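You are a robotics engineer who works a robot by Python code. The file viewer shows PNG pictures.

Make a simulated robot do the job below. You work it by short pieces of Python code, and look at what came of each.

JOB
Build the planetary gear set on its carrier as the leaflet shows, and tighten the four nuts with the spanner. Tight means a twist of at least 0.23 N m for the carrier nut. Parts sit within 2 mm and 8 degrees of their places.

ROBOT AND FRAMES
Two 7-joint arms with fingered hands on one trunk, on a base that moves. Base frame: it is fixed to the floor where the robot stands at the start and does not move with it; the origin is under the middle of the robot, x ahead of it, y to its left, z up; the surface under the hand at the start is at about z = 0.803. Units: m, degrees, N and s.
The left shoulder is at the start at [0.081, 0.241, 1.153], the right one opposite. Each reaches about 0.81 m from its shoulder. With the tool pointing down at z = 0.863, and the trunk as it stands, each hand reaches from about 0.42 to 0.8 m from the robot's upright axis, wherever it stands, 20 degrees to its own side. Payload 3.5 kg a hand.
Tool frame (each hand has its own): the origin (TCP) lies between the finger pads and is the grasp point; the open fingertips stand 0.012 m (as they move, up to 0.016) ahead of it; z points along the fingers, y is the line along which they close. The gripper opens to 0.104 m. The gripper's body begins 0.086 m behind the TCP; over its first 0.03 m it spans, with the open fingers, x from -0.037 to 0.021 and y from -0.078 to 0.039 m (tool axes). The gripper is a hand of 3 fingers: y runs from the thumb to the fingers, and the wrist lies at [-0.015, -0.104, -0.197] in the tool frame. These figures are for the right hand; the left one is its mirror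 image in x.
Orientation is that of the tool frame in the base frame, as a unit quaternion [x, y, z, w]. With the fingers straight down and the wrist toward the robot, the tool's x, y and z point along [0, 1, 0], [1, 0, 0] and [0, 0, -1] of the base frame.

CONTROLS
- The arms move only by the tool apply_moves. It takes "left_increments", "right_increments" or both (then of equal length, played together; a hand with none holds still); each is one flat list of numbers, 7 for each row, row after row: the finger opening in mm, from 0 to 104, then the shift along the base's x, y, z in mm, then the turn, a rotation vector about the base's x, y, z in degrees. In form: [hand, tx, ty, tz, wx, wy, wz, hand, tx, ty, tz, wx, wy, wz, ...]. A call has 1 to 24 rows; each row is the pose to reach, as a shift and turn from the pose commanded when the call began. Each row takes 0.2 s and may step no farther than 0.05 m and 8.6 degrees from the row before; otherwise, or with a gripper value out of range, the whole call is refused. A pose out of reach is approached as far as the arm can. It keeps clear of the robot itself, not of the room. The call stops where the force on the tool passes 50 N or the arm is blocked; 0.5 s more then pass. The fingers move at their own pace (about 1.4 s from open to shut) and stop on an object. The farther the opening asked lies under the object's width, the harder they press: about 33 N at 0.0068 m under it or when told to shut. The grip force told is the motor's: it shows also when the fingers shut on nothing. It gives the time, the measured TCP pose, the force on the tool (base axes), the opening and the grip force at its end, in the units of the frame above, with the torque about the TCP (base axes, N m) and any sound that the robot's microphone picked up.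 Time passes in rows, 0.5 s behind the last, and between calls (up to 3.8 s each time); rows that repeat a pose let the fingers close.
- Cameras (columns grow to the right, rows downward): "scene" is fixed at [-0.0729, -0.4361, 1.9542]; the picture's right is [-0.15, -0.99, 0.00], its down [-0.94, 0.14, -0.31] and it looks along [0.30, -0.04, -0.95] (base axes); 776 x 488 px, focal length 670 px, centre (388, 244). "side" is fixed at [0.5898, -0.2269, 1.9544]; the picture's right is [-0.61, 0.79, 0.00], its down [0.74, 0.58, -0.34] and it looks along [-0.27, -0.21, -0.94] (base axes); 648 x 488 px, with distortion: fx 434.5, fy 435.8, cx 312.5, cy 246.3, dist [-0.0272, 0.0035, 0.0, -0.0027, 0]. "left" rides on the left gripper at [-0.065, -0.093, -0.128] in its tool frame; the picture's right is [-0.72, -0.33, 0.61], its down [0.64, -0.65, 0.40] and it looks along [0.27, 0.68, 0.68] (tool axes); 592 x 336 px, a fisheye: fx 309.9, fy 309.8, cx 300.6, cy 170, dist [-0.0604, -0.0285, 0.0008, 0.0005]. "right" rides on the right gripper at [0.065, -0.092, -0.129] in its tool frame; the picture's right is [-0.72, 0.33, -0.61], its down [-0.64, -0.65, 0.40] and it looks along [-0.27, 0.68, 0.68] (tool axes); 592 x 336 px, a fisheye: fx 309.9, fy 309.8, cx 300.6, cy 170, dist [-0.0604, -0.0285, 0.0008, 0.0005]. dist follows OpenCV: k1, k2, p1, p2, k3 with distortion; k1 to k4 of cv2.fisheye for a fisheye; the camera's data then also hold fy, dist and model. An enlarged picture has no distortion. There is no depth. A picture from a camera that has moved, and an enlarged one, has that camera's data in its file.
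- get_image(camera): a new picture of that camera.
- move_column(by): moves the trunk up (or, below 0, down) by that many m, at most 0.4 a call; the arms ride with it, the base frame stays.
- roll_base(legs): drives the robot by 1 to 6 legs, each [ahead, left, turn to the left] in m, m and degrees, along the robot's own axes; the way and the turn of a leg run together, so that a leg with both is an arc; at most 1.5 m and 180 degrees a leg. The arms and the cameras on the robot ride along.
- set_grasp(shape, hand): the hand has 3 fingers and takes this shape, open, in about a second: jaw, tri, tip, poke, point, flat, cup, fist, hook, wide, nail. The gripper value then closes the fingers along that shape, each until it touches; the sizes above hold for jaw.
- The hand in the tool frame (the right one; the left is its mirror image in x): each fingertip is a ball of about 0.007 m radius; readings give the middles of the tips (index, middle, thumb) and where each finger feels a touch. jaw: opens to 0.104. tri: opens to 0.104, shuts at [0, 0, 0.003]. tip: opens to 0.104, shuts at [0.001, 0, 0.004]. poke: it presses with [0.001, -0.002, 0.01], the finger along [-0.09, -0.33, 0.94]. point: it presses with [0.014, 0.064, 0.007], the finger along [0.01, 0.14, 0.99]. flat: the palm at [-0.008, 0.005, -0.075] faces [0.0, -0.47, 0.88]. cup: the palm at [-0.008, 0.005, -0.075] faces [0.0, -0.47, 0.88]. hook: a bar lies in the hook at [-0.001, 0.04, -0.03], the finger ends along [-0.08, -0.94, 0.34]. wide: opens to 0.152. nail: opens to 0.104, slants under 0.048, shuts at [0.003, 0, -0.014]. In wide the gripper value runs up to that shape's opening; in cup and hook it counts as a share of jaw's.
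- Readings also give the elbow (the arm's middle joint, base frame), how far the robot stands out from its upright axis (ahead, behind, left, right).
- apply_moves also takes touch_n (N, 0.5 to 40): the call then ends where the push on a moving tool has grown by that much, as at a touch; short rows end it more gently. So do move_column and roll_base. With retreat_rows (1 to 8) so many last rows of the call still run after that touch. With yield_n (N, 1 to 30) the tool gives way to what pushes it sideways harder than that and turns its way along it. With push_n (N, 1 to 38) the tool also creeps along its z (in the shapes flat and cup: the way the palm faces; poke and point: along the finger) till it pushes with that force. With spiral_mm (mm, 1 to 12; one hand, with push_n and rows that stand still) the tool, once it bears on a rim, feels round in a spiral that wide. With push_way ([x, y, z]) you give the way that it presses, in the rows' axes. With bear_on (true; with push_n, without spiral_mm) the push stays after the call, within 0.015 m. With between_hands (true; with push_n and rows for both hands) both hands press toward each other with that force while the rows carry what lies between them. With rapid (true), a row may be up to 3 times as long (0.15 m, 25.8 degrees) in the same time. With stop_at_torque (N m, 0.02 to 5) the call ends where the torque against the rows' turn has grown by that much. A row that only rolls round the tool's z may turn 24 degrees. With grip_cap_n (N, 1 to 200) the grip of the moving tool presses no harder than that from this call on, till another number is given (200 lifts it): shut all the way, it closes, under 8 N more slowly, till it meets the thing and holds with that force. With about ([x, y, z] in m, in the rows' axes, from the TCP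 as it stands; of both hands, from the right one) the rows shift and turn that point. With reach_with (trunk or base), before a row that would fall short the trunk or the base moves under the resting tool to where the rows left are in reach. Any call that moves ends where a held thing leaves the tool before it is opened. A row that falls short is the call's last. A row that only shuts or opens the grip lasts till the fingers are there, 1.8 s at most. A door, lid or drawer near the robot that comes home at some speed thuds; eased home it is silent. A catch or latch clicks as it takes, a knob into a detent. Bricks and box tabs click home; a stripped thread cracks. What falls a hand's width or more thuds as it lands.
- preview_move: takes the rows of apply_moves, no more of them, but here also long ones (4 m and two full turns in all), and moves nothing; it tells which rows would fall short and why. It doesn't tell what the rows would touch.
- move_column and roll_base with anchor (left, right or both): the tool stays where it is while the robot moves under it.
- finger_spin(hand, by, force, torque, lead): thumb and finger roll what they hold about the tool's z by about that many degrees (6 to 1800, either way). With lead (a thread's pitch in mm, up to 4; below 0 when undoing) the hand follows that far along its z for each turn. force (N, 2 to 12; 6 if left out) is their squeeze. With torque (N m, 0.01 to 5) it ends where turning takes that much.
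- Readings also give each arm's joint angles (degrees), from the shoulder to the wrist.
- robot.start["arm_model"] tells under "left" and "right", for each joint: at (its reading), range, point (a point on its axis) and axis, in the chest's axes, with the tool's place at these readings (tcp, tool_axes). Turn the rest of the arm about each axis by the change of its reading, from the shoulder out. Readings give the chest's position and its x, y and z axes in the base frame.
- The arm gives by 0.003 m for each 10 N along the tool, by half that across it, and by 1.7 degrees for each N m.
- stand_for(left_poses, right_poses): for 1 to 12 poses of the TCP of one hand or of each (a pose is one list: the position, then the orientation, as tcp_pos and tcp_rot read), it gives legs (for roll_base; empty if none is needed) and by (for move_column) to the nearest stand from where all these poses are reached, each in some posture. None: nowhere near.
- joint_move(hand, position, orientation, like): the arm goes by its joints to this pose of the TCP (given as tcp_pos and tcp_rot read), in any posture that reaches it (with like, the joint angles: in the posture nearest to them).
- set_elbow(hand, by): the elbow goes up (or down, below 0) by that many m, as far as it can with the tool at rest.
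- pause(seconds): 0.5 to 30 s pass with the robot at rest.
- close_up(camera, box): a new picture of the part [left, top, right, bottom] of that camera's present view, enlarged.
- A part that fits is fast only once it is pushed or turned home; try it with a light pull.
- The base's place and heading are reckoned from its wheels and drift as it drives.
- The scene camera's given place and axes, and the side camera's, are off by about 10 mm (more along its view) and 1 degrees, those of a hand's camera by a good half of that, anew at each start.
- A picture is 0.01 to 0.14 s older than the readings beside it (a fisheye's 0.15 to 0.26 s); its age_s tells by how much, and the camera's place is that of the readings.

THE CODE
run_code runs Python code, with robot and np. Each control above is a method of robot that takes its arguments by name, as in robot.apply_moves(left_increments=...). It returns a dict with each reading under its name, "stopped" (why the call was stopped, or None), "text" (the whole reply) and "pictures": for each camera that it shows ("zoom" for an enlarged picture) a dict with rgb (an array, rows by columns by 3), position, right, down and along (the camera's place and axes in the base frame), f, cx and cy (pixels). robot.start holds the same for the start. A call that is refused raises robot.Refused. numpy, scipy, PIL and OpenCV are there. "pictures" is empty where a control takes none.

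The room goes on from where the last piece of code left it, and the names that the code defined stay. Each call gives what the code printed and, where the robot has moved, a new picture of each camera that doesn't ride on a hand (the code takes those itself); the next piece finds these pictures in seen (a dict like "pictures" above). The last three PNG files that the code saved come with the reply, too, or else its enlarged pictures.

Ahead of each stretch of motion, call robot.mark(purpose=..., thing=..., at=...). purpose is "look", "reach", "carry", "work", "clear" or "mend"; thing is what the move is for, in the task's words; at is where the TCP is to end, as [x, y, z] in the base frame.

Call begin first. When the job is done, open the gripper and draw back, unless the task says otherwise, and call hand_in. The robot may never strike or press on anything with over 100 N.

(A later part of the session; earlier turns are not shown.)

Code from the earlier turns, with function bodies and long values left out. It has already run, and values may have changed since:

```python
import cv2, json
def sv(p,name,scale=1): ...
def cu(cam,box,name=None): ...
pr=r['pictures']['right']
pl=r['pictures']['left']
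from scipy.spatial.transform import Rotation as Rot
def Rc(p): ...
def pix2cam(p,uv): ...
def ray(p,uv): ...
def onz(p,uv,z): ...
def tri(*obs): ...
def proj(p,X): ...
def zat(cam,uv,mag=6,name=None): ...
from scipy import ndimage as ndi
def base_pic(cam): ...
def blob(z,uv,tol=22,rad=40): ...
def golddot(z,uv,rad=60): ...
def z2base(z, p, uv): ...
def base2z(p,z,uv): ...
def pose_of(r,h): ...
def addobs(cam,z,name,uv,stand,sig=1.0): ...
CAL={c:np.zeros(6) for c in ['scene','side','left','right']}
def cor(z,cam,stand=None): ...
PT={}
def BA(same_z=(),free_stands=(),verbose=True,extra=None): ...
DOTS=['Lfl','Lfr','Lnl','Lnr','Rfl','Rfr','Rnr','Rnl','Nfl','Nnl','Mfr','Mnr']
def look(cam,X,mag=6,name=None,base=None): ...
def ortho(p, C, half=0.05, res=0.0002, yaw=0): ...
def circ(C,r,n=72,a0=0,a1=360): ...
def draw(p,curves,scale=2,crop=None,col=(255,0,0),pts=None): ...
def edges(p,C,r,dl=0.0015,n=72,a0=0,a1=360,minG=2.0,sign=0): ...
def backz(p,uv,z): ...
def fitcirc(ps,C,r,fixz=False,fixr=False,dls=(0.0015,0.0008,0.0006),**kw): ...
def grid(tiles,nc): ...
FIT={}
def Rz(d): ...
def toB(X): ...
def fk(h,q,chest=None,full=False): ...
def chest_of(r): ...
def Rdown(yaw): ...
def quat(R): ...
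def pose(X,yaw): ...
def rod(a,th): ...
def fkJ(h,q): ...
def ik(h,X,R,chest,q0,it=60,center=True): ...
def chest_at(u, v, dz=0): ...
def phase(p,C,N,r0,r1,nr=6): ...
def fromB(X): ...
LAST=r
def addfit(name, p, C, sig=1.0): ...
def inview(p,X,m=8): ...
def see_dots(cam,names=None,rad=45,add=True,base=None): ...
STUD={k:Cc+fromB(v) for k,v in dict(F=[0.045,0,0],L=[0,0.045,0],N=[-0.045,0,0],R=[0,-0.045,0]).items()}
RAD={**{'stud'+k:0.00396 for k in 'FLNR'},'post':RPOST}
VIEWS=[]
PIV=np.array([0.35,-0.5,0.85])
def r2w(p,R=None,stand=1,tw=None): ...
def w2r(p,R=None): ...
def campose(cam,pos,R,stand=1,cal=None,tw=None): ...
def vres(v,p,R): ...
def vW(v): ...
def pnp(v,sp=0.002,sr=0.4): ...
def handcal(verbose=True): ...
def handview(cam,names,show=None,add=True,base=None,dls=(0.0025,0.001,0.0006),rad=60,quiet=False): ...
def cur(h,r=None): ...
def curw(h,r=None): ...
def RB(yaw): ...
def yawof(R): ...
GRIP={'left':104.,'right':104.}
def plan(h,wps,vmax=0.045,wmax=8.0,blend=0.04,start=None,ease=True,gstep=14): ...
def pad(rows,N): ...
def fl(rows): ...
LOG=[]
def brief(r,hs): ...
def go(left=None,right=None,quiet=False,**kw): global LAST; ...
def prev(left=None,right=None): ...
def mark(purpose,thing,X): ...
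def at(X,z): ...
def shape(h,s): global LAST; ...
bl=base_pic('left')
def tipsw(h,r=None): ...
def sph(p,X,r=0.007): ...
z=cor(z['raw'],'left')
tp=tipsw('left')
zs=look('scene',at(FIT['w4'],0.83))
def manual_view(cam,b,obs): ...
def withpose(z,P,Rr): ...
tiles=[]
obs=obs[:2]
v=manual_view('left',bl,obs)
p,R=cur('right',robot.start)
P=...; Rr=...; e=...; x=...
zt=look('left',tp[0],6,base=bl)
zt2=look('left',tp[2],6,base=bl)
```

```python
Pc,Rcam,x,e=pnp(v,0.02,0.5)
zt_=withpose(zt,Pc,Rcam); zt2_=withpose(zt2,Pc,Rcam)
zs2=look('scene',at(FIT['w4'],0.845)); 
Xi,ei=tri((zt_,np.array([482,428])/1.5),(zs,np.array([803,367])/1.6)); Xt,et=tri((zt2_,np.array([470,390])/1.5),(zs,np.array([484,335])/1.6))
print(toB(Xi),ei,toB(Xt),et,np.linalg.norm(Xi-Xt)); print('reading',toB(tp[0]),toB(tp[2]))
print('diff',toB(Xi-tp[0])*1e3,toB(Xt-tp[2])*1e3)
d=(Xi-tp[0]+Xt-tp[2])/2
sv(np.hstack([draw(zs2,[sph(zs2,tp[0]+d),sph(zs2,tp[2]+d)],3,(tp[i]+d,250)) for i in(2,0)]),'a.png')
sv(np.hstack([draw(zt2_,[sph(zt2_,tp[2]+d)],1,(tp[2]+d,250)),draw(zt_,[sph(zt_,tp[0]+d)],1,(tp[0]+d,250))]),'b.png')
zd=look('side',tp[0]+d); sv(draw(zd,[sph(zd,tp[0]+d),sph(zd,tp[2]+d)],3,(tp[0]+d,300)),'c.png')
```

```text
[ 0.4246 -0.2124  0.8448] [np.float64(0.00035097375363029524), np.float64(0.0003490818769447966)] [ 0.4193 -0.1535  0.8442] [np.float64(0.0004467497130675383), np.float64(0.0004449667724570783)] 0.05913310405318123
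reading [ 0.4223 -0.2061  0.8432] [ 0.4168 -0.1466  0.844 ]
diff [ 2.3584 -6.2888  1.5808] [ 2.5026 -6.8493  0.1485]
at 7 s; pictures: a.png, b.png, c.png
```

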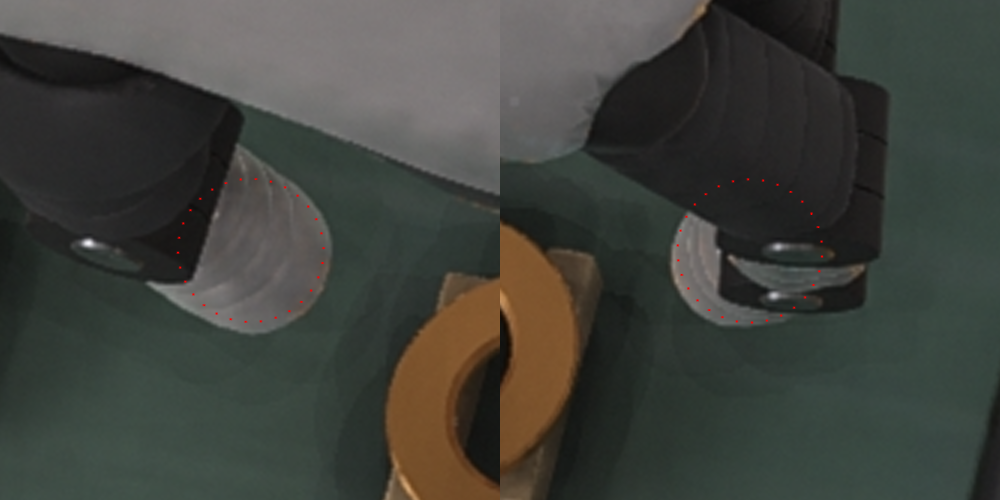

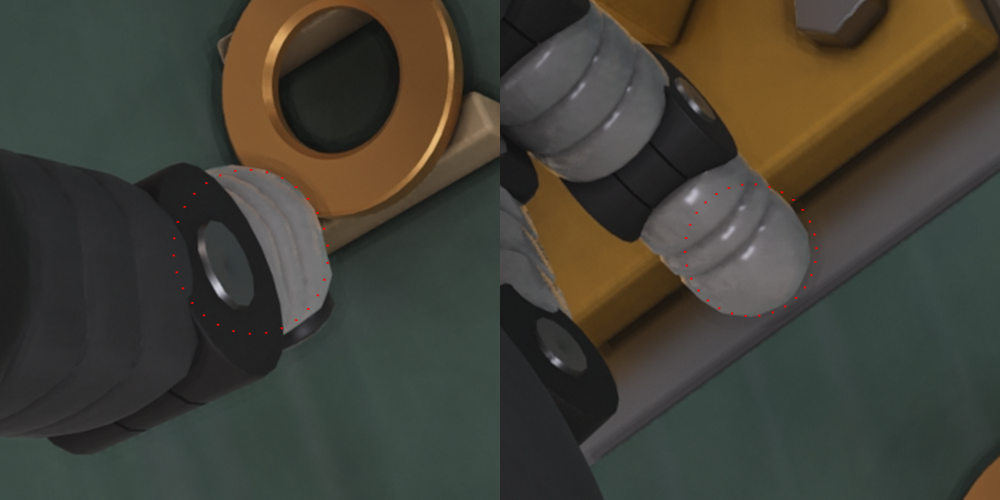

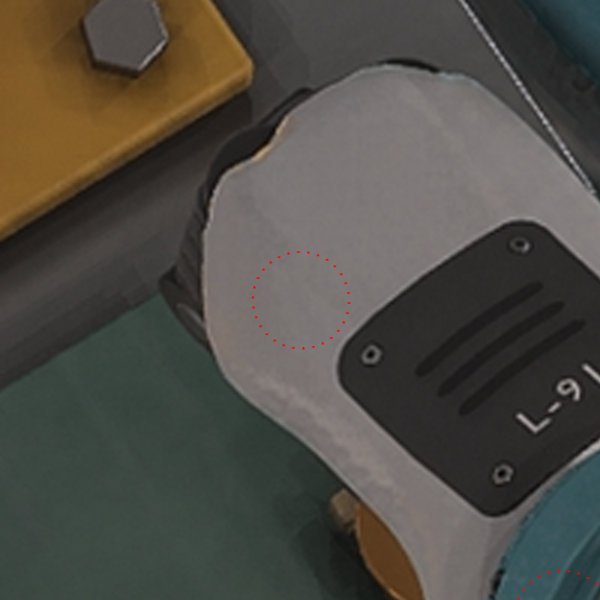

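```python
# ---- camera-centred bookkeeping ----
NOM={}
for h,pic in(('left',pl),('right',pr)):
    s_=-1 if h=='left' else 1
    p,R=cur(h,robot.start); NOM[h]=(np.array([0.065*s_,-0.0923,-0.1284]),R.T@Rc(pic))
def orth(R): U,_,Vt=np.linalg.svd(R); return U@Vt
def raw_tcp(h,pos,R):
    Rt=orth(R@NOM[h][1].T); return pos-Rt@NOM[h][0],Rt
MNT={}   # true camera pose in the tool frame
pT,RT=curw('left'); pT=pT+d
Qs=[]
for h in('left','right'):
    qs=[]
    for vv in VIEWS:
        if vv['cam']==h:
            P,Rr,x,e=pnp(vv,0.02,1.0); vv['P'],vv['Rr']=P,Rr
            qs.append(raw_tcp(h,vv['pos'],vv['R'])[1].T@Rr)
    MNT[h]=[NOM[h][0].copy(),orth(np.mean(qs,0))]
RT=Rcam@MNT['left'][1].T
MNT['left'][0]=RT.T@(Pc-pT); print(MNT['left'][0],NOM['left'][0])
def tcp_from_cam(h,P,Rr):
    Rt=Rr@MNT[h][1].T; return P-Rt@MNT[h][0],Rt
def feat(p,R): 
    y=np.radians(yawof(R)); return np.r_[p,np.cos(y),np.sin(y)]
def kern(A,B):
    dp=A[:,None,:3]-B[None,:,:3]; dy=A[:,None,3:]-B[None,:,3:]
    return 0.005**2+0.01**2*((A[:,:3]-PIV)@(B[:,:3]-PIV).T)+0.001**2*(A[:,3:]@B[:,3:].T)+0.001**2*np.exp(-0.5*((dp**2).sum(-1)/0.2**2+(dy**2).sum(-1)/1.0**2))
def errmodel(h,p,R):
    vs=[vv for vv in VIEWS if vv['cam']==h and vv['stand']==1 and 'P' in vv]
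    A=[];Y=[]
    for vv in vs:
        pr_,Rr_=raw_tcp(h,vv['pos'],vv['R'])
        if 'rd' in vv: pr_=vv['rd']
        A.append(feat(pr_,Rr_)); Y.append(tcp_from_cam(h,vv['P'],vv['Rr'])[0]-pr_)
    A=np.array(A);Y=np.array(Y)
    return (kern(feat(p,R)[None],A)@np.linalg.solve(kern(A,A)+0.0005**2*np.eye(len(A)),Y))[0]
def campose(cam,pos,R,stand=1,cal=None,tw=None):
    if cam in('left','right'):
        p,Rt=raw_tcp(cam,pos,R); p=p+errmodel(cam,p,Rt)
        return p+Rt@MNT[cam][0],Rt@MNT[cam][1]
    c=CAL[cam]; return pos+R@c[:3],R@Rot.from_rotvec(c[3:]).as_matrix()
CMD={}
def resync(h,r=None):
    CMD[h]=cur(h,r)
resync('right'); resync('left')
pc,Rc_=raw_tcp('left',v['pos'],v['R']); pf,_=fk('left',LAST['left_joint angles'],chest_of(LAST))
print('reading',toB(cur('left')[0]),'cam',toB(pc),'fk',toB(pf),'true',toB(pT))
CMD['left']=((cur('left')[0]+pc+pf)/3,RB(-85)); v['rd']=CMD['left'][0].copy()
def curw(h,r=None):
    p,R=cur(h,r); return p+errmodel(h,p,R),R
def cmdw(h):
    p,R=CMD[h]; return p+errmodel(h,p,R),R
HAND=['left']
def w2r(X,R=None,h=None):
    h=h or HAND[0]; X=np.array(X,float); p=X-errmodel(h,X,R if R is not None else CMD[h][1])
    return p if R is None else (p,R)
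_plan=plan
def plan(h,wps,start=None,**kw):
    HAND[0]=h; return _plan(h,wps,start=start if start is not None else CMD[h],**kw)
def go(left=None,right=None,quiet=False,**kw):
    global LAST
    rows={k:np.array(v_,float).reshape(-1,7) for k,v_ in(('left',left),('right',right)) if v_ is not None}
    N=max(len(v_) for v_ in rows.values())
    r=robot.apply_moves(**{k+'_increments':fl(pad(v_,N)) for k,v_ in rows.items()},**kw)
    LAST=r; LOG.append({k:v_ for k,v_ in r.items() if k!='pictures'})
    for k,v_ in rows.items():
        GRIP[k]=v_[-1,0]
        p,R=CMD[k]; Q=Rot.from_rotvec(np.radians(v_[-1,4:])).as_matrix(); ab=np.array(kw.get('about',[0,0,0]),float)
        CMD[k]=(p+v_[-1,1:4]/1000+ab-Q@ab,Q@R)
        dev=cur(k)[0]-CMD[k][0]
        if r['stopped'] or any(x in kw for x in('push_n','yield_n')) or np.linalg.norm(dev)>0.004:
            pf,_=fk(k,r[k+'_joint angles'],chest_of(r)); CMD[k]=((cur(k)[0]+pf)/2,cur(k)[1]); print('  (resync)')
        if not quiet: print('  read-cmd',np.round(toB(dev)*1e3,1))
    if not quiet: brief(r,rows)
    return r
def griprow(g,n=1): return np.array([[g,0,0,0,0,0,0]]*n,float)
def then_grip(rows,g,n=1):
    e=rows[-1].copy(); e[0]=g; return np.vstack([rows]+[e]*n)
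print('now',toB(cmdw('left')[0]))
def tcp_for(X,yaw,off):  # TCP so that the tool-frame point off lies at X
    return np.array(X)-(RB(yaw) if np.isscalar(yaw) else yaw)@np.array(off)
TIPOFF={'left':np.array([-0.0006,-0.0004,0.0036]),'right':np.array([0.0006,-0.0004,0.0036])}
G=tcp_for(at(FIT['w4'],0.8131),-85,TIPOFF['left'])
rows=plan('left',[(G+[0,0,0.015],-85,42,0.008),(G,-85,40)],vmax=0.02); print(rows)
mark('reach','washer',G)
r=go(left=rows)
bl=base_pic('left'); z=look('left',at(FIT['w4'],0.815),4,base=bl); tp=tipsw('left')
sv(draw(z,[circ(at(FIT['w4'],0.815),0.015,36),sph(z,tp[0]),sph(z,tp[2])],1.5),'a.png')
zs=look('scene',at(FIT['w4'],0.82)); sv(draw(zs,[sph(zs,tp[0]),sph(zs,tp[2])],3,(at(FIT['w4'],0.815),450)),'b.png')
```

```text
[-0.0669 -0.0907 -0.1331] [-0.065  -0.0923 -0.1284]
reading [ 0.4199 -0.177   0.8466] cam [ 0.4207 -0.1779  0.8479] fk [ 0.4198 -0.1778  0.8476] true [ 0.4226 -0.1833  0.8477]
now [ 0.4226 -0.1832  0.8477]
[[ 41.7037  -1.9929   6.0514 -18.3261   0.       0.       0.    ]
 [ 40.      -2.1164   6.4637 -31.2815   0.       0.       0.    ]]
  read-cmd [ 0.7 -2.7  1.2]
left t=8.2 B=[ 419.2 -180.7  817.9] yaw=-84.9 tilt=[-0.2  0.2] F=[0.6 0.2 2.7] T=[-0.01  0.02  0.01] open=39.9 gf=0.0 q=[64.0, 59.3, -72.7, 112.0, 93.5, -54.5, -44.1]
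  > left_touch: [[-0.0025, 0.0279, 0.0122], -, [-0.0042, -0.0305, 0.0116]]
  > left joints allow a turn about the tool's z of: [170.0, -120.0]
at 8 s; pictures: scene, side, a.png, b.png
```

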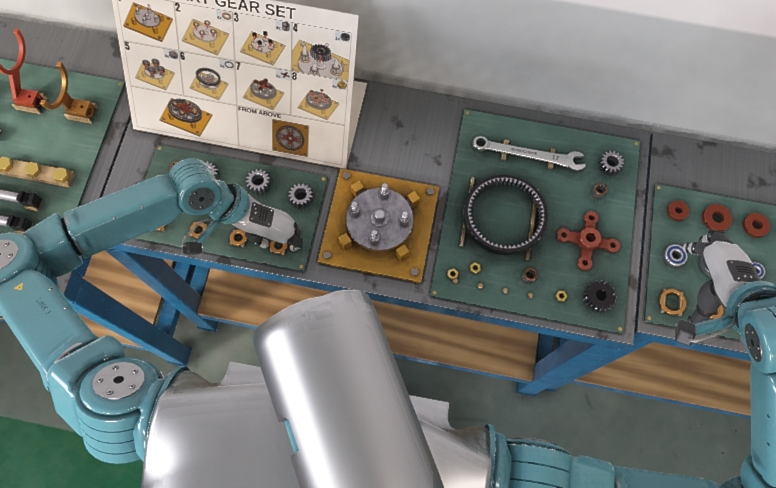

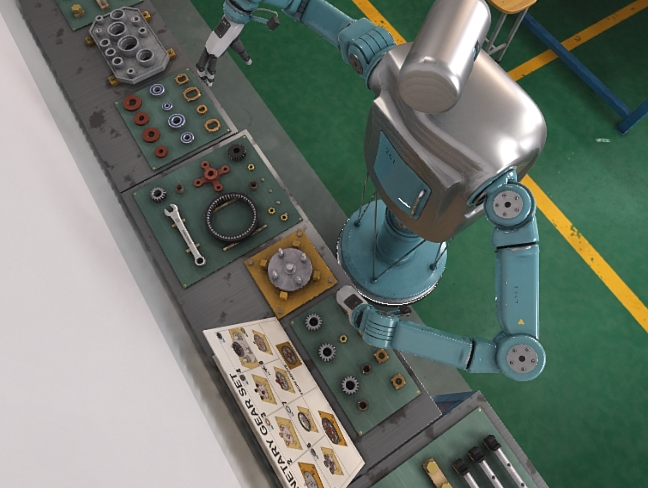

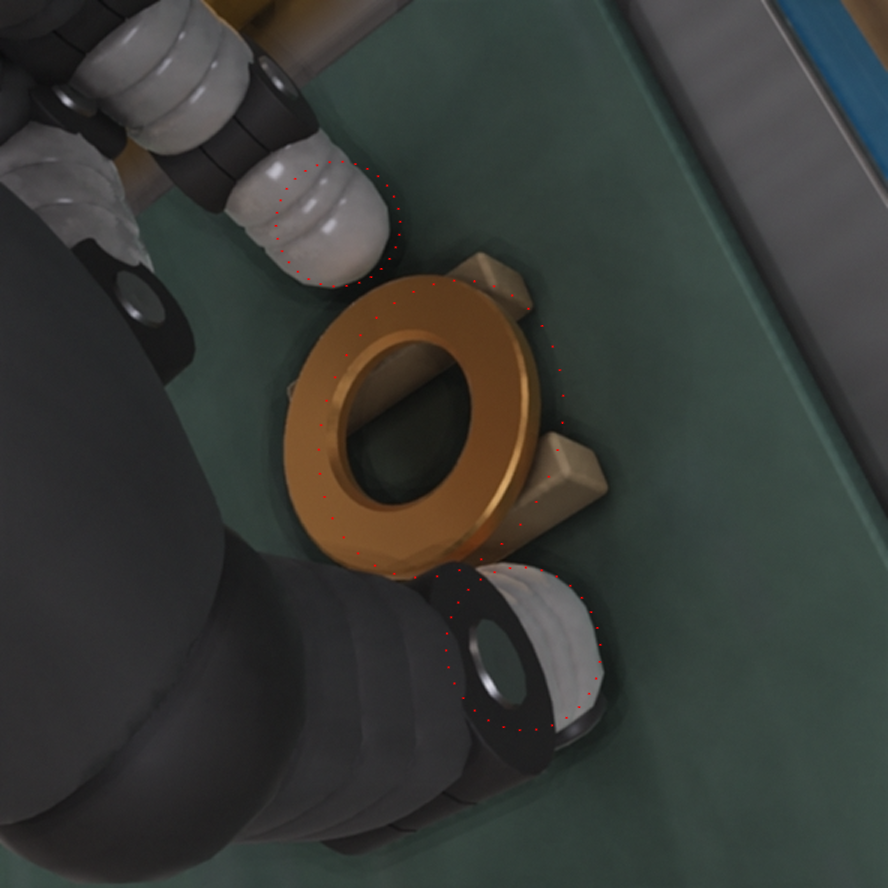

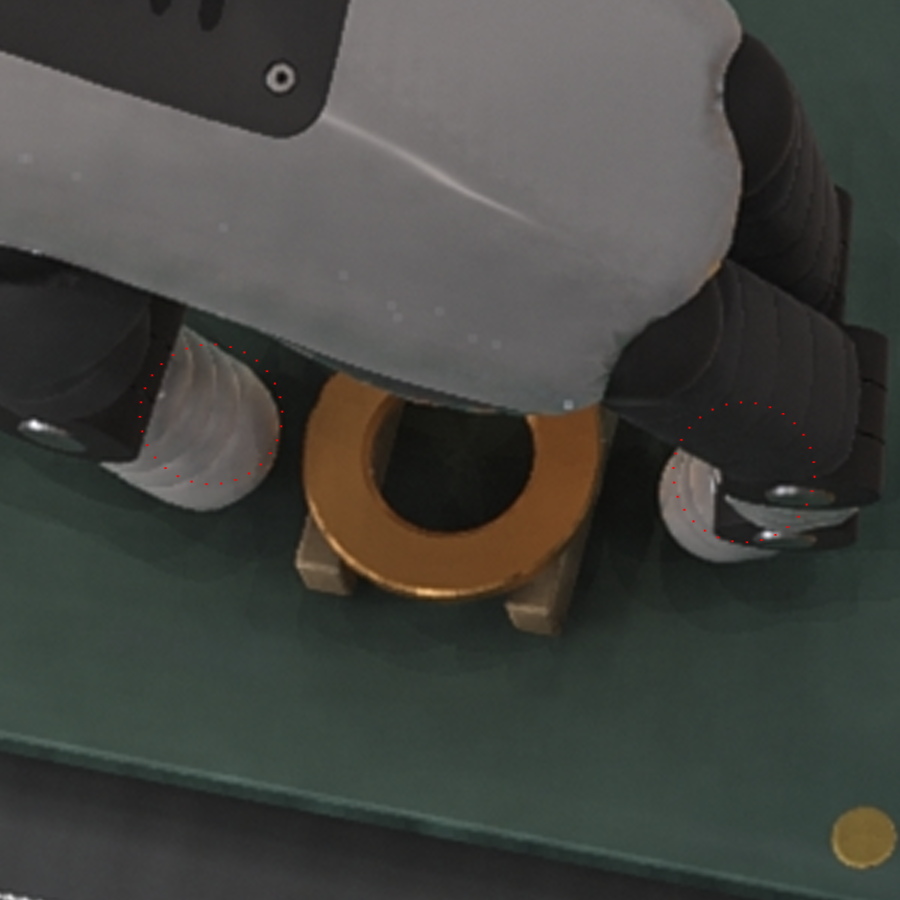

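```python
sv(bl,'a.png',2)
PT['w4t']=at(FIT['w4'],0.8148); RAD['w4t']=0.0149
def locate(h,names,show=None,b=None,add=True,dls=(0.003,0.0015,0.0008),sp=0.003,sr=0.15,quiet=False,rad=90):
    b=b if b is not None else base_pic(h); p=cor(b,h); Z={}
    for n in names:
        if inview(p,PT[n],2): Z[n]=look(h,PT[n],6 if RAD.get(n,0)<0.006 else 4,base=b)
    P,Rr=np.array(p['position']),Rc(p)
    for it in range(2):
        obs=[];tiles=[];txt=[]
        for n,z in Z.items():
            z=withpose(z,P,Rr); X=PT[n]; u=proj(z,X)[0]; H,W=z['rgb'].shape[:2]
            if not (10<u[0]<W-10 and 10<u[1]<H-10): continue
            if n in DOTS:
                res=golddot2(z,u,rad)
                if res is None: continue
                ar=cv2.contourArea(proj(z,circ(X,0.003,36)).astype(np.float32)); Xm=onz(z,res[0],X[2])
                ok=0.85<res[1]/ar<1.4 and np.linalg.norm(Xm-X)<0.012; uv=res[0]; q=round(res[1]/ar,2); r_=0.0032
            else:
                try: Xm,r_,q=fitcirc([z],X,RAD[n],fixz=True,fixr=True,dls=dls if it==0 else (0.001,0.0006))
                except Exception as ex: continue
                ok=q[2]>0.65 and q[0]>45; uv=proj(z,Xm)[0]
            txt.append(f'{n}{q}{"" if ok else " BAD"}')
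            if ok: obs.append((n,X,z,uv))
            if show and it==1: tiles.append(draw(z,[circ(Xm,r_,24)],1,(Xm,130),col=(255,0,0) if ok else (0,0,255)))
        vv=manual_view(h,b,obs)
        if not obs: print('no features',txt); return None
        P,Rr,x,e=pnp(vv,sp,sr)
    vv['P'],vv['Rr']=P,Rr; vv['tcp'],vv['Rt']=tcp_from_cam(h,P,Rr)
    pc,_=raw_tcp(h,vv['pos'],vv['R']); pf,_=fk(h,LAST[h+'_joint angles'],chest_of(LAST)); pr_=cur(h)[0]
    vv['rd']=(pc+pr_+pf)/3; vv['cmd']=CMD[h][0].copy()
    if not quiet:
        print(' '.join(txt)); print(' res',np.round(e,2),'dr',np.round(np.degrees(x[3:]),2))
        print(' TRUE tcp',np.round(toB(vv['tcp'])*1e3,2),'yaw',round(yawof(vv['Rt']),2),'| true-read',np.round(toB(vv['tcp']-pr_)*1e3,1),'true-cam',np.round(toB(vv['tcp']-pc)*1e3,1),'true-fk',np.round(toB(vv['tcp']-pf)*1e3,1),'true-cmd',np.round(toB(vv['tcp']-CMD[h][0])*1e3,1))
    if show and tiles: sv(grid(tiles,4),show,1.0)
    if add and len(obs)>=3: VIEWS.append(vv)
    return vv
def golddot2(z,uv,rad=60):
    lab=cv2.GaussianBlur(cv2.cvtColor(z['rgb'],cv2.COLOR_RGB2LAB).astype(np.float32),(0,0),0.7)
    b=lab[...,2]-128; H,W=b.shape; yy,xx=np.mgrid[:H,:W]
    win=(xx-uv[0])**2+(yy-uv[1])**2<rad**2; bg=np.percentile(b[win],35)
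    l,n=ndi.label(win&(b>bg+14)); best=None
    for i in range(1,n+1):
        ys,xs=np.nonzero(l==i)
        if not 15<len(xs)<6000: continue
        c=np.array([xs.mean(),ys.mean()]); dd=np.linalg.norm(c-uv)
        if best is None or dd<best[0]: best=(dd,i,c,len(xs))
    if best is None: return None
    mm=ndi.binary_dilation(l==best[1],iterations=3); pk=np.percentile(b[l==best[1]],70)
    w=(np.clip((b-bg)/(pk-bg),0.15,0.85)-0.15)*mm
    return np.array([(w*xx).sum()/w.sum(),(w*yy).sum()/w.sum()]),best[3]
vv=locate('left',['Lnr','Rnl','w4t','studN'],'b.png',b=bl,add=False)
print(LAST['left_fingertips'])
```

```text
Lnr1.18 Rnl1.12 w4t(72, 0.079, 0.74) studN(72, 0.185, 0.54) BAD
 res [0.05 0.07 0.05] dr [ 0.11 -0.06 -0.09]
 TRUE tcp [ 417.67 -178.44  815.54] yaw -85.03 | true-read [ 1.  -3.5 -1.8] true-cam [ 0.8 -5.3 -3.7] true-fk [ 1.9 -4.3 -2.5] true-cmd [ 1.7 -6.3 -0.5]
[[0.0003, 0.0261, 0.004], [0.0086, -0.0043, -0.047], [0.0001, -0.0276, 0.003]]
at 8 s; pictures: a.png, b.png
```

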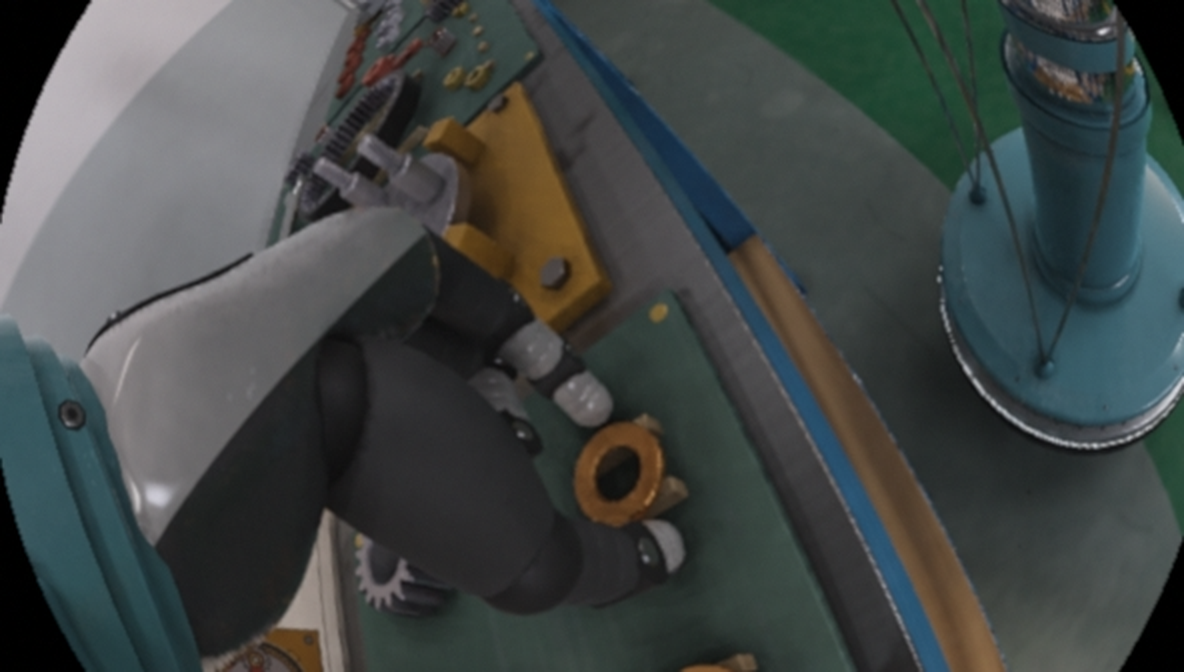

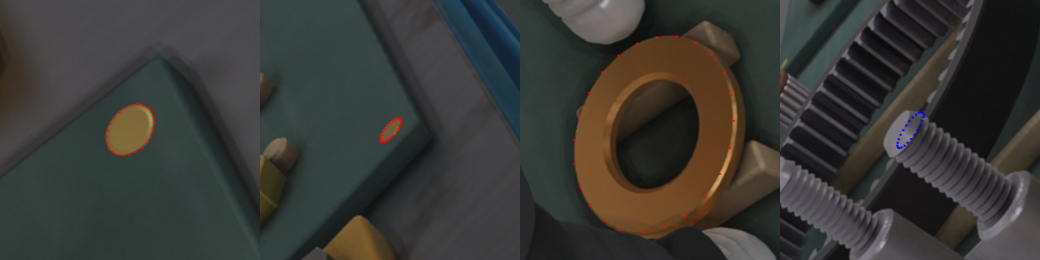

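```python
dv=fromB([0,0.8,2.2])
rows=np.array([[36,*dv,0,0,0],[0,*dv,0,0,0]])
r=go(left=rows,grip_cap_n=8); print(r['left_fingertips'])
bl=base_pic('left'); z=look('left',at(FIT['w4'],0.815),4,base=bl); sv(z,'a.png',1.5)
zs=look('scene',at(FIT['w4'],0.82)); sv(draw(zs,[],3,(at(FIT['w4'],0.815),450)),'b.png')
```

```text
read-cmd [-0.4 -0.3  0.3]
left t=9.1 B=[ 418.  -177.5  819.2] yaw=-84.9 tilt=[-0.2  0.2] F=[-0.   0.4  0.6] T=[0.01 0.   0.01] open=31.5 gf=7.7 q=[64.0, 59.6, -72.6, 112.2, 93.7, -54.6, -44.2]
  > left_touch: [[-0.0002, 0.0149, 0.0029], -, [-0.0008, -0.0146, 0.0011]]
  > left joints allow a turn about the tool's z of: [170.0, -120.0]
[[0.0002, 0.0205, 0.0026], [0.0089, -0.005, -0.0527], [-0.0002, -0.0203, 0.0023]]
at 9 s; pictures: scene, side, a.png, b.png
```

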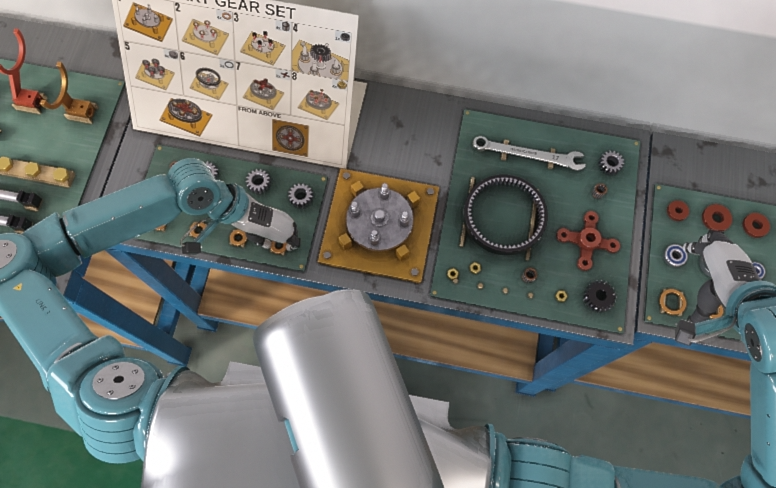

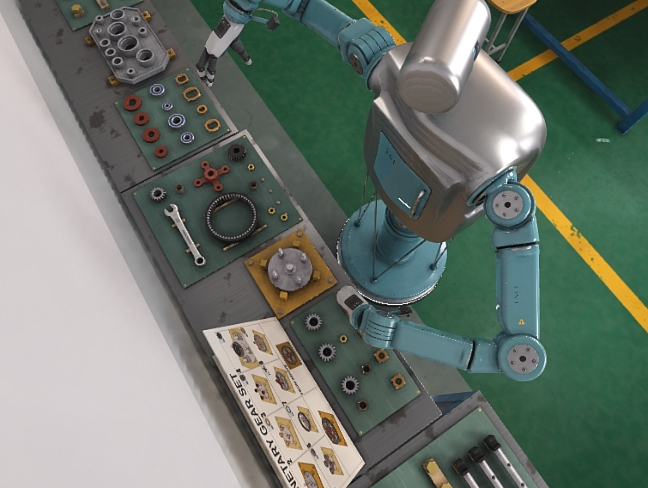

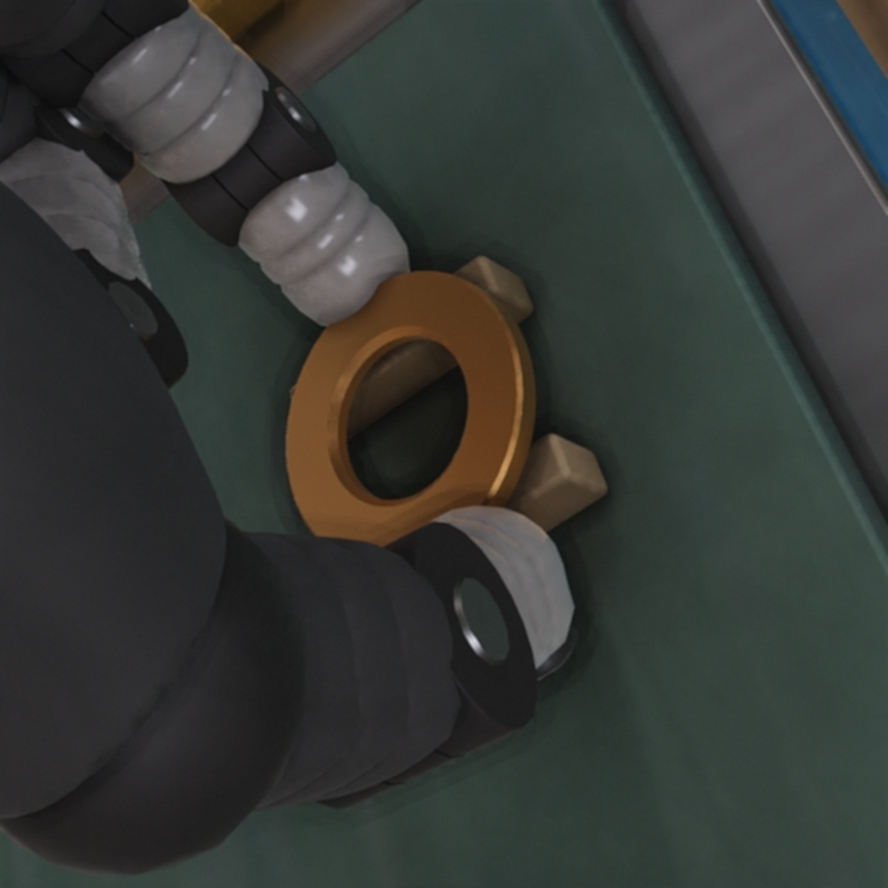

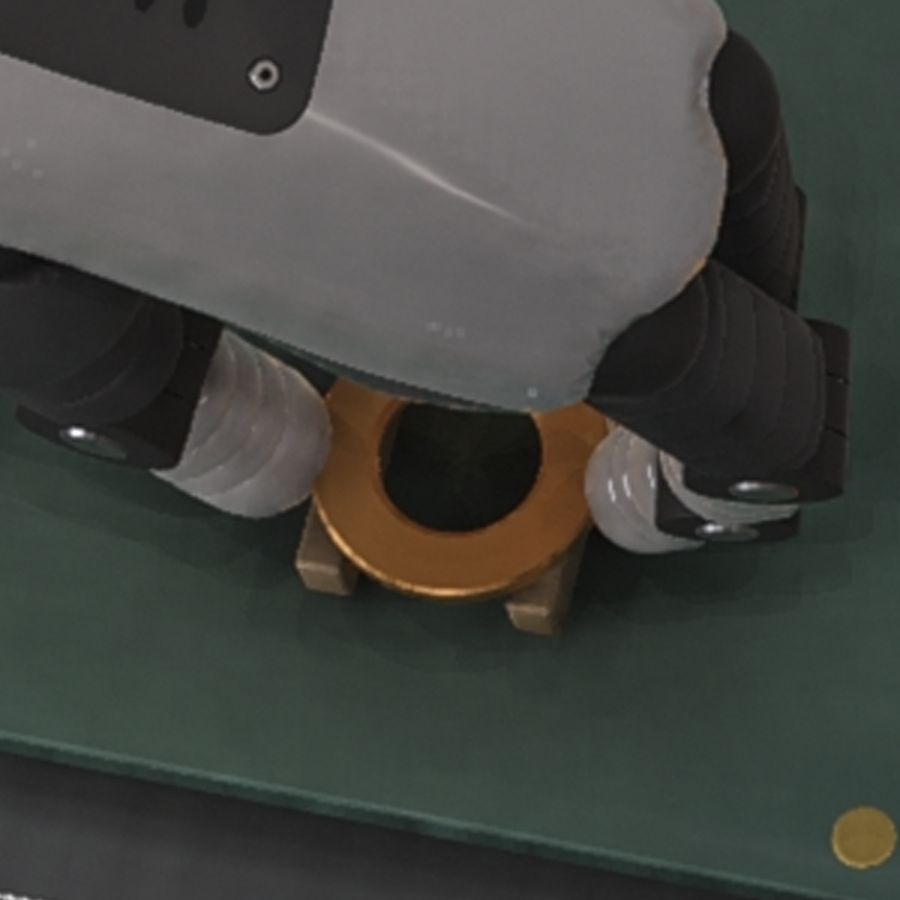

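```python
def campose(cam,pos,R,stand=1,cal=None,tw=None):
    if cam in('left','right'):
        p,Rt=cmdw(cam); Rt=raw_tcp(cam,pos,R)[1]
        return p+Rt@MNT[cam][0],Rt@MNT[cam][1]
    c=CAL[cam]; return pos+R@c[:3],R@Rot.from_rotvec(c[3:]).as_matrix()
v['rd']=v['rd']+fromB([0.0004,0.0003,0.0005])
OFF=np.array([-0.0004,0.0001,0.003])
p0=cmdw('left')[0]
Hh=tcp_for(at(STUD['R'],0.890),-85,OFF)
mark('carry','washer',tcp_for(at(STUD['R'],0.843),-85,OFF))
rows=plan('left',[(at(p0,0.915),-85,0),(at(Hh,0.915),-85,0,0.02),(Hh,-85,0)]); print(len(rows))
r=go(left=rows)
bl=base_pic('left'); sv(bl,'a.png',2)
zs=look('scene',at(STUD['R'],0.87)); sv(zs,'b.png',1.5)
z=look('left',at(STUD['R'],0.885),3.5,base=bl); sv(draw(z,[circ(STUD[k],0.004,24) for k in STUD]+[circ(at(STUD['R'],0.8915),0.015,36)],1.5),'c.png')
```

```text
10
  (resync)
  read-cmd [-80.2 217.1 -46.3]
left t=10.1 B=[ 418.2 -176.6  848.2] yaw=-84.9 tilt=[-0.3  0.2] F=[ 0.1 -0.4  0.7] T=[-0.01 -0.03 -0.03] open=10.9 gf=0.1 q=[67.8, 61.0, -72.0, 114.8, 95.9, -57.0, -41.9]
  > left joints allow a turn about the tool's z of: [170.0, -170.0]
  > stopped in row 3 (left hand): the held thing left the tool; the commanded pose is now the measured one
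  STOPPED stopped in row 3 (left hand): the held thing left the tool; the commanded pose is now the measured one
at 10 s; pictures: scene, side, a.png, b.png, c.png
```

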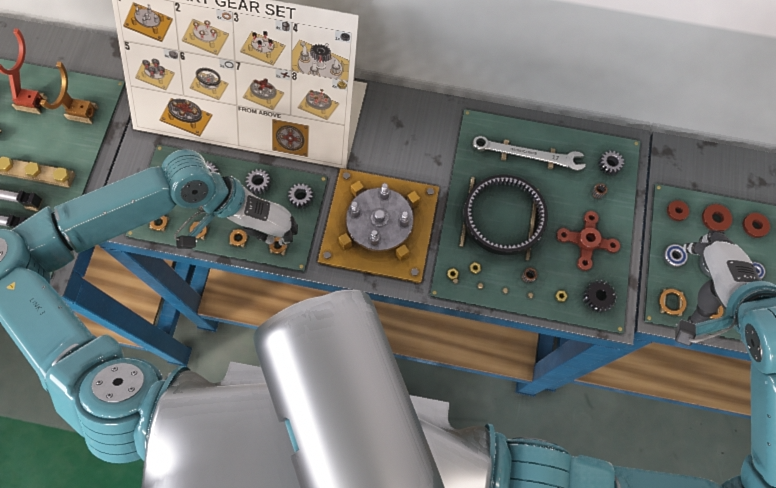

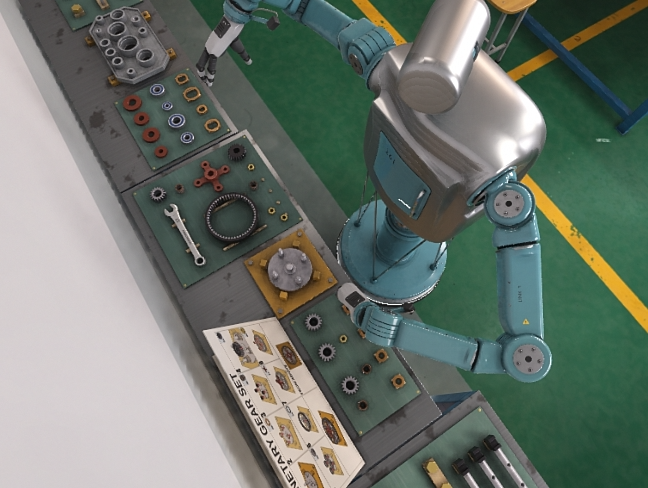

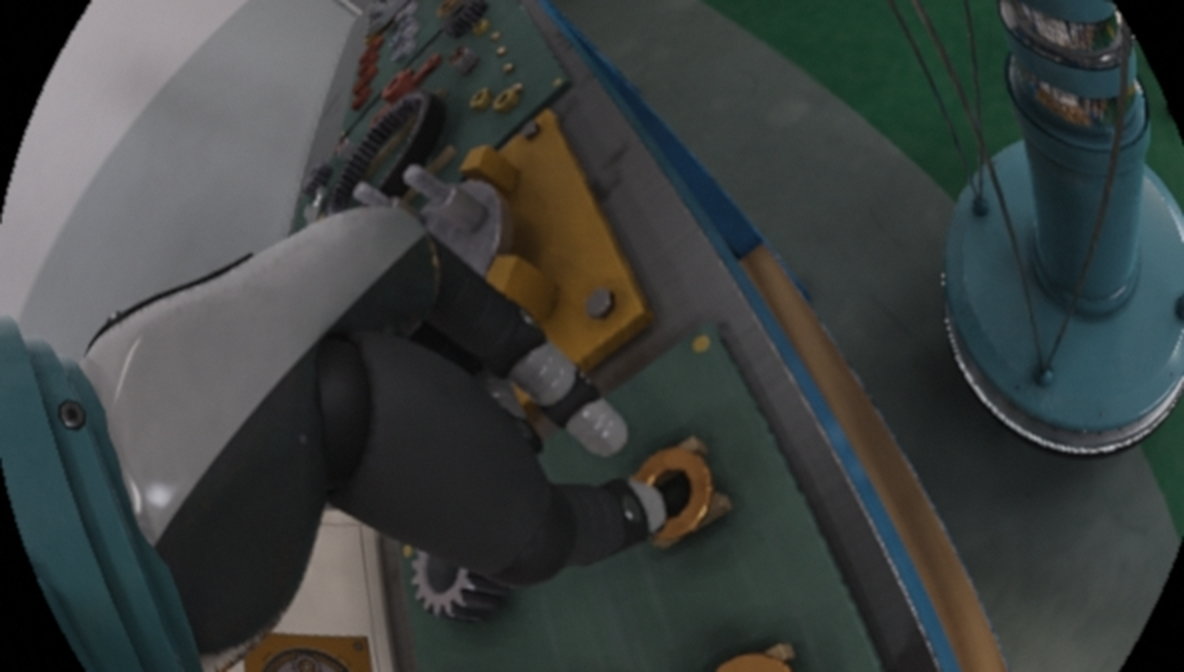

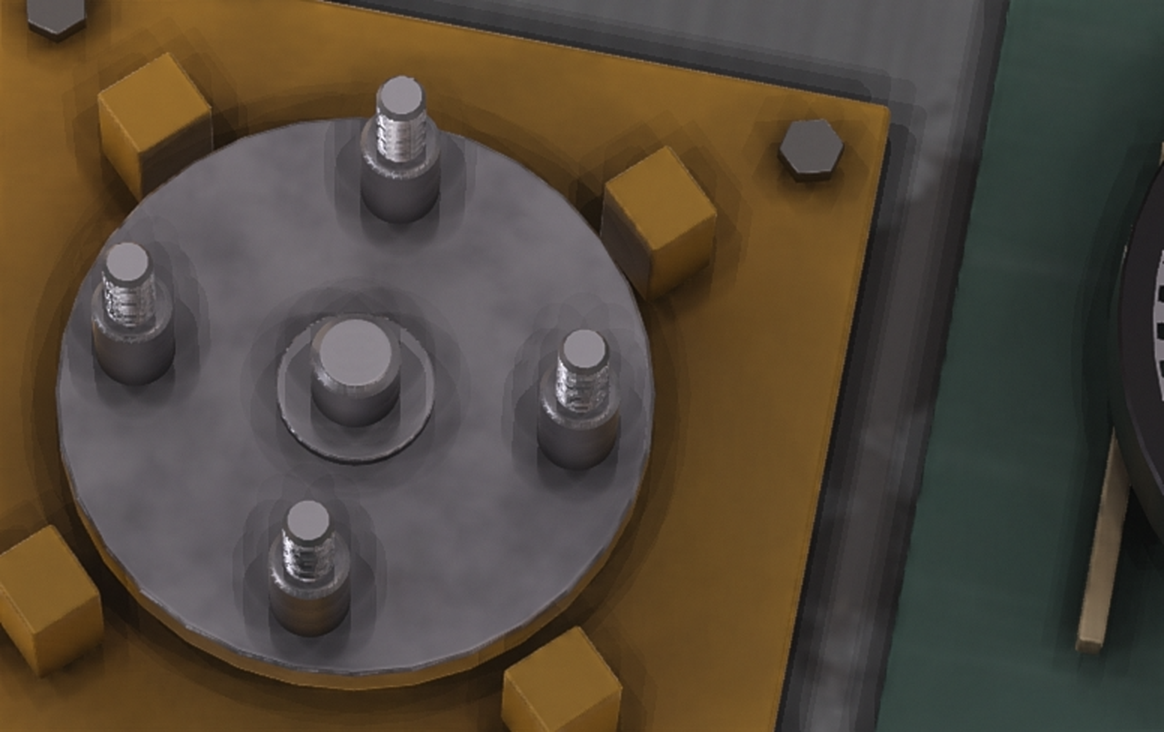

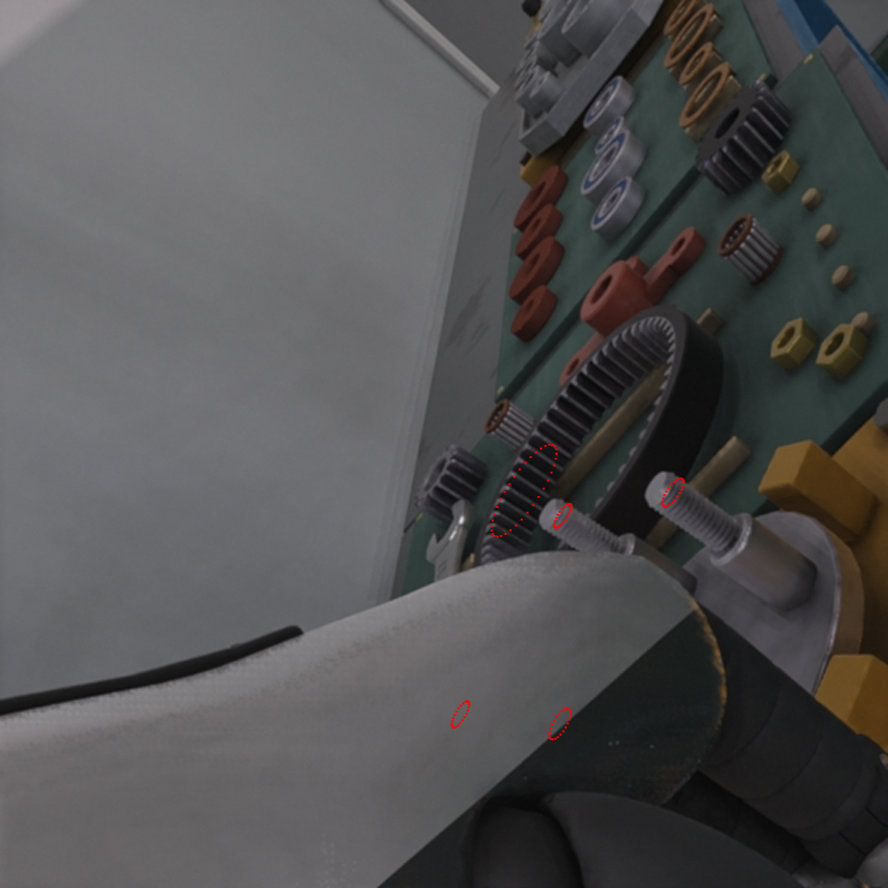

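```python
print(LAST['text'])
zs=look('scene',at(FIT['w4'],0.82)); sv(draw(zs,[circ(at(FIT['w4'],0.815),0.015,36)],3,(at(FIT['w4'],0.825),450)),'a.png')
vv=locate('left',['Lnr','Rnl','studN','studR'],'c.png',b=bl,add=False,dls=(0.005,0.003,0.0015,0.0008))
z=withpose(look('left',at(FIT['w4'],0.83),4,base=bl),vv['P'],vv['Rr']); sv(draw(z,[circ(at(FIT['w4'],0.815),0.015,36)],1.5),'b.png')
```

```text
clock: 10.1
left_tcp_pos: [0.3339, -0.3013, 0.8483]
left_tcp_rot: [0.992, -0.128, -0.002, 0.002]
left_wrist_force: [0.0, -0.4, 0.7]
left_ft_torque: [-0.02, -0.02, -0.03]
left_opening: 0.0109
left_finger_force: 0.1
left_shape: tip
left_fingertips: [[0.0, 0.0143, 0.005], [0.0091, -0.0036, -0.0471], [0.0001, -0.0143, 0.003]]
left_joint angles: [67.8, 61.0, -72.0, 114.8, 95.9, -57.0, -41.9]
left_elbow: [0.2569, 0.0455, 1.0717]
right_tcp_pos: [0.0949, -0.8814, 1.0857]
right_tcp_rot: [0.813, 0.582, 0.0, 0.001]
right_wrist_force: [0.1, 0.3, -0.1]
right_ft_torque: [0.02, 0.03, -0.02]
right_opening: 0.1036
right_finger_force: 0.0
right_shape: jaw
right_fingertips: [[0.0055, 0.0578, 0.0028], [-0.0113, 0.0593, 0.004], [0.0, -0.0587, 0.0024]]
right_joint angles: [2.6, 73.3, 50.6, 125.5, 83.1, -101.0, 22.4]
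right_elbow: [-0.204, -0.8767, 1.0861]
left joints allow a turn about the tool's z of: [170.0, -170.0]
trunk travel left (down, up): [-0.25, 0.504]
robot x, y, heading: [-0.1239, -0.3383, -18.8]
stands out: [0.476, 0.24, 0.562, 0.602]
chest position: [-0.0595, -0.3629, 1.1552]
chest axes: [[0.9326, -0.3173, -0.1718], [0.322, 0.9467, -0.0005], [0.1628, -0.0549, 0.9851]]
stopped in row 3 (left hand): the held thing left the tool; the commanded pose is now the measured one
Lnr1.16 Rnl1.13 studN(72, 0.092, 0.71) studR(72, 0.147, 0.64) BAD
 res [0.04 0.12 0.07] dr [-0.03  0.01 -0.1 ]
 TRUE tcp [ 417.74 -176.8   844.18] yaw -85.08 | true-read [ 1.6 -6.3 -4.1] true-cam [ 1.6 -4.3 -3.8] true-fk [ 0.5 -4.4 -3.6] true-cmd [ 1.  -5.4 -3.9]
at 10 s; pictures: a.png, c.png, b.png
```

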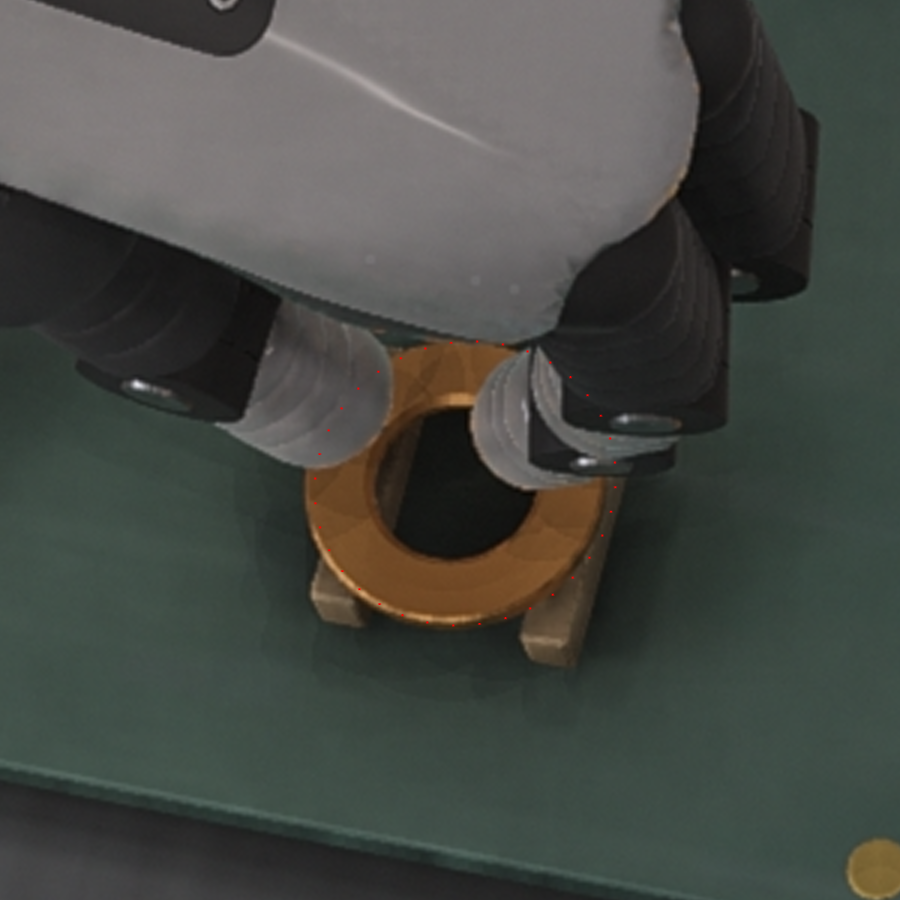

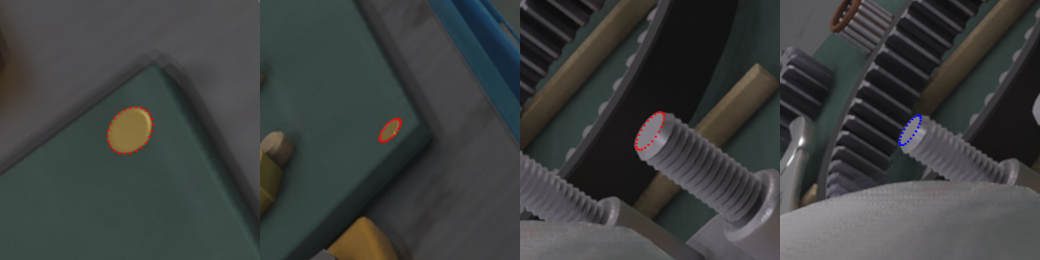

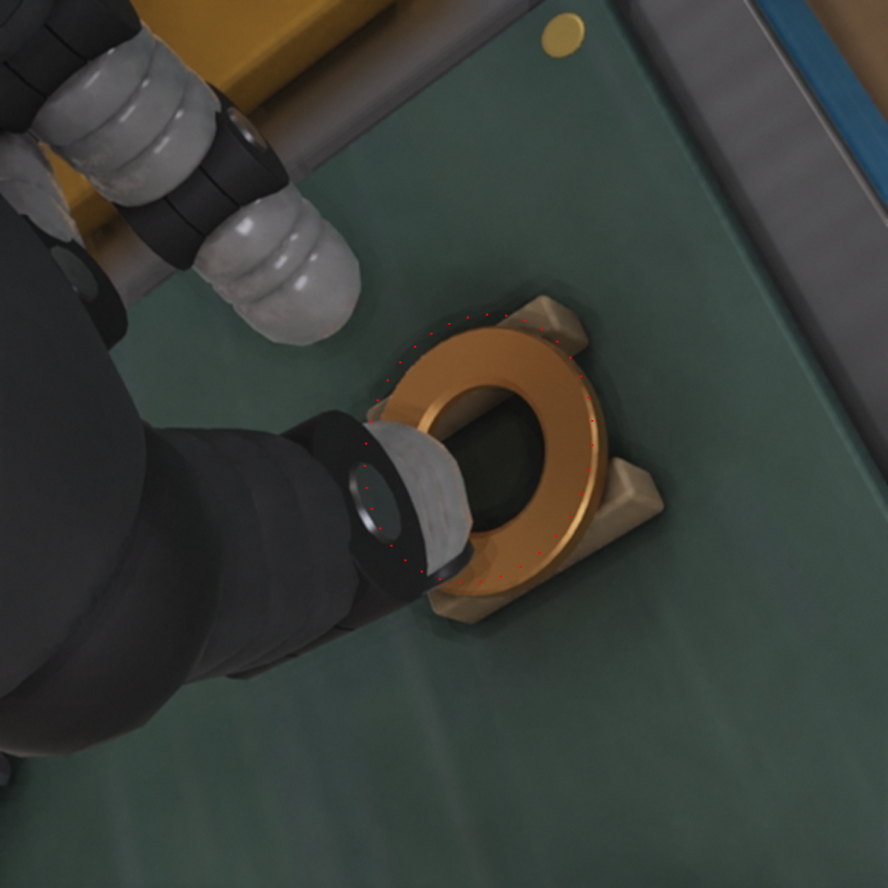

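```python
Xp=vv['tcp']+vv['Rt']@np.array([0,-0.02,-0.11])
hs=look('scene',Xp); hd=look('side',Xp)
sv(hs,'a.png',1.5); sv(hd,'b.png',1.5)
print(hs['raw'].get('age_s'),hd['raw'].get('age_s'))
sv(zs2,'c.png',1.5)
```

```text
0.077 0.091
at 10 s; pictures: a.png, b.png, c.png
```

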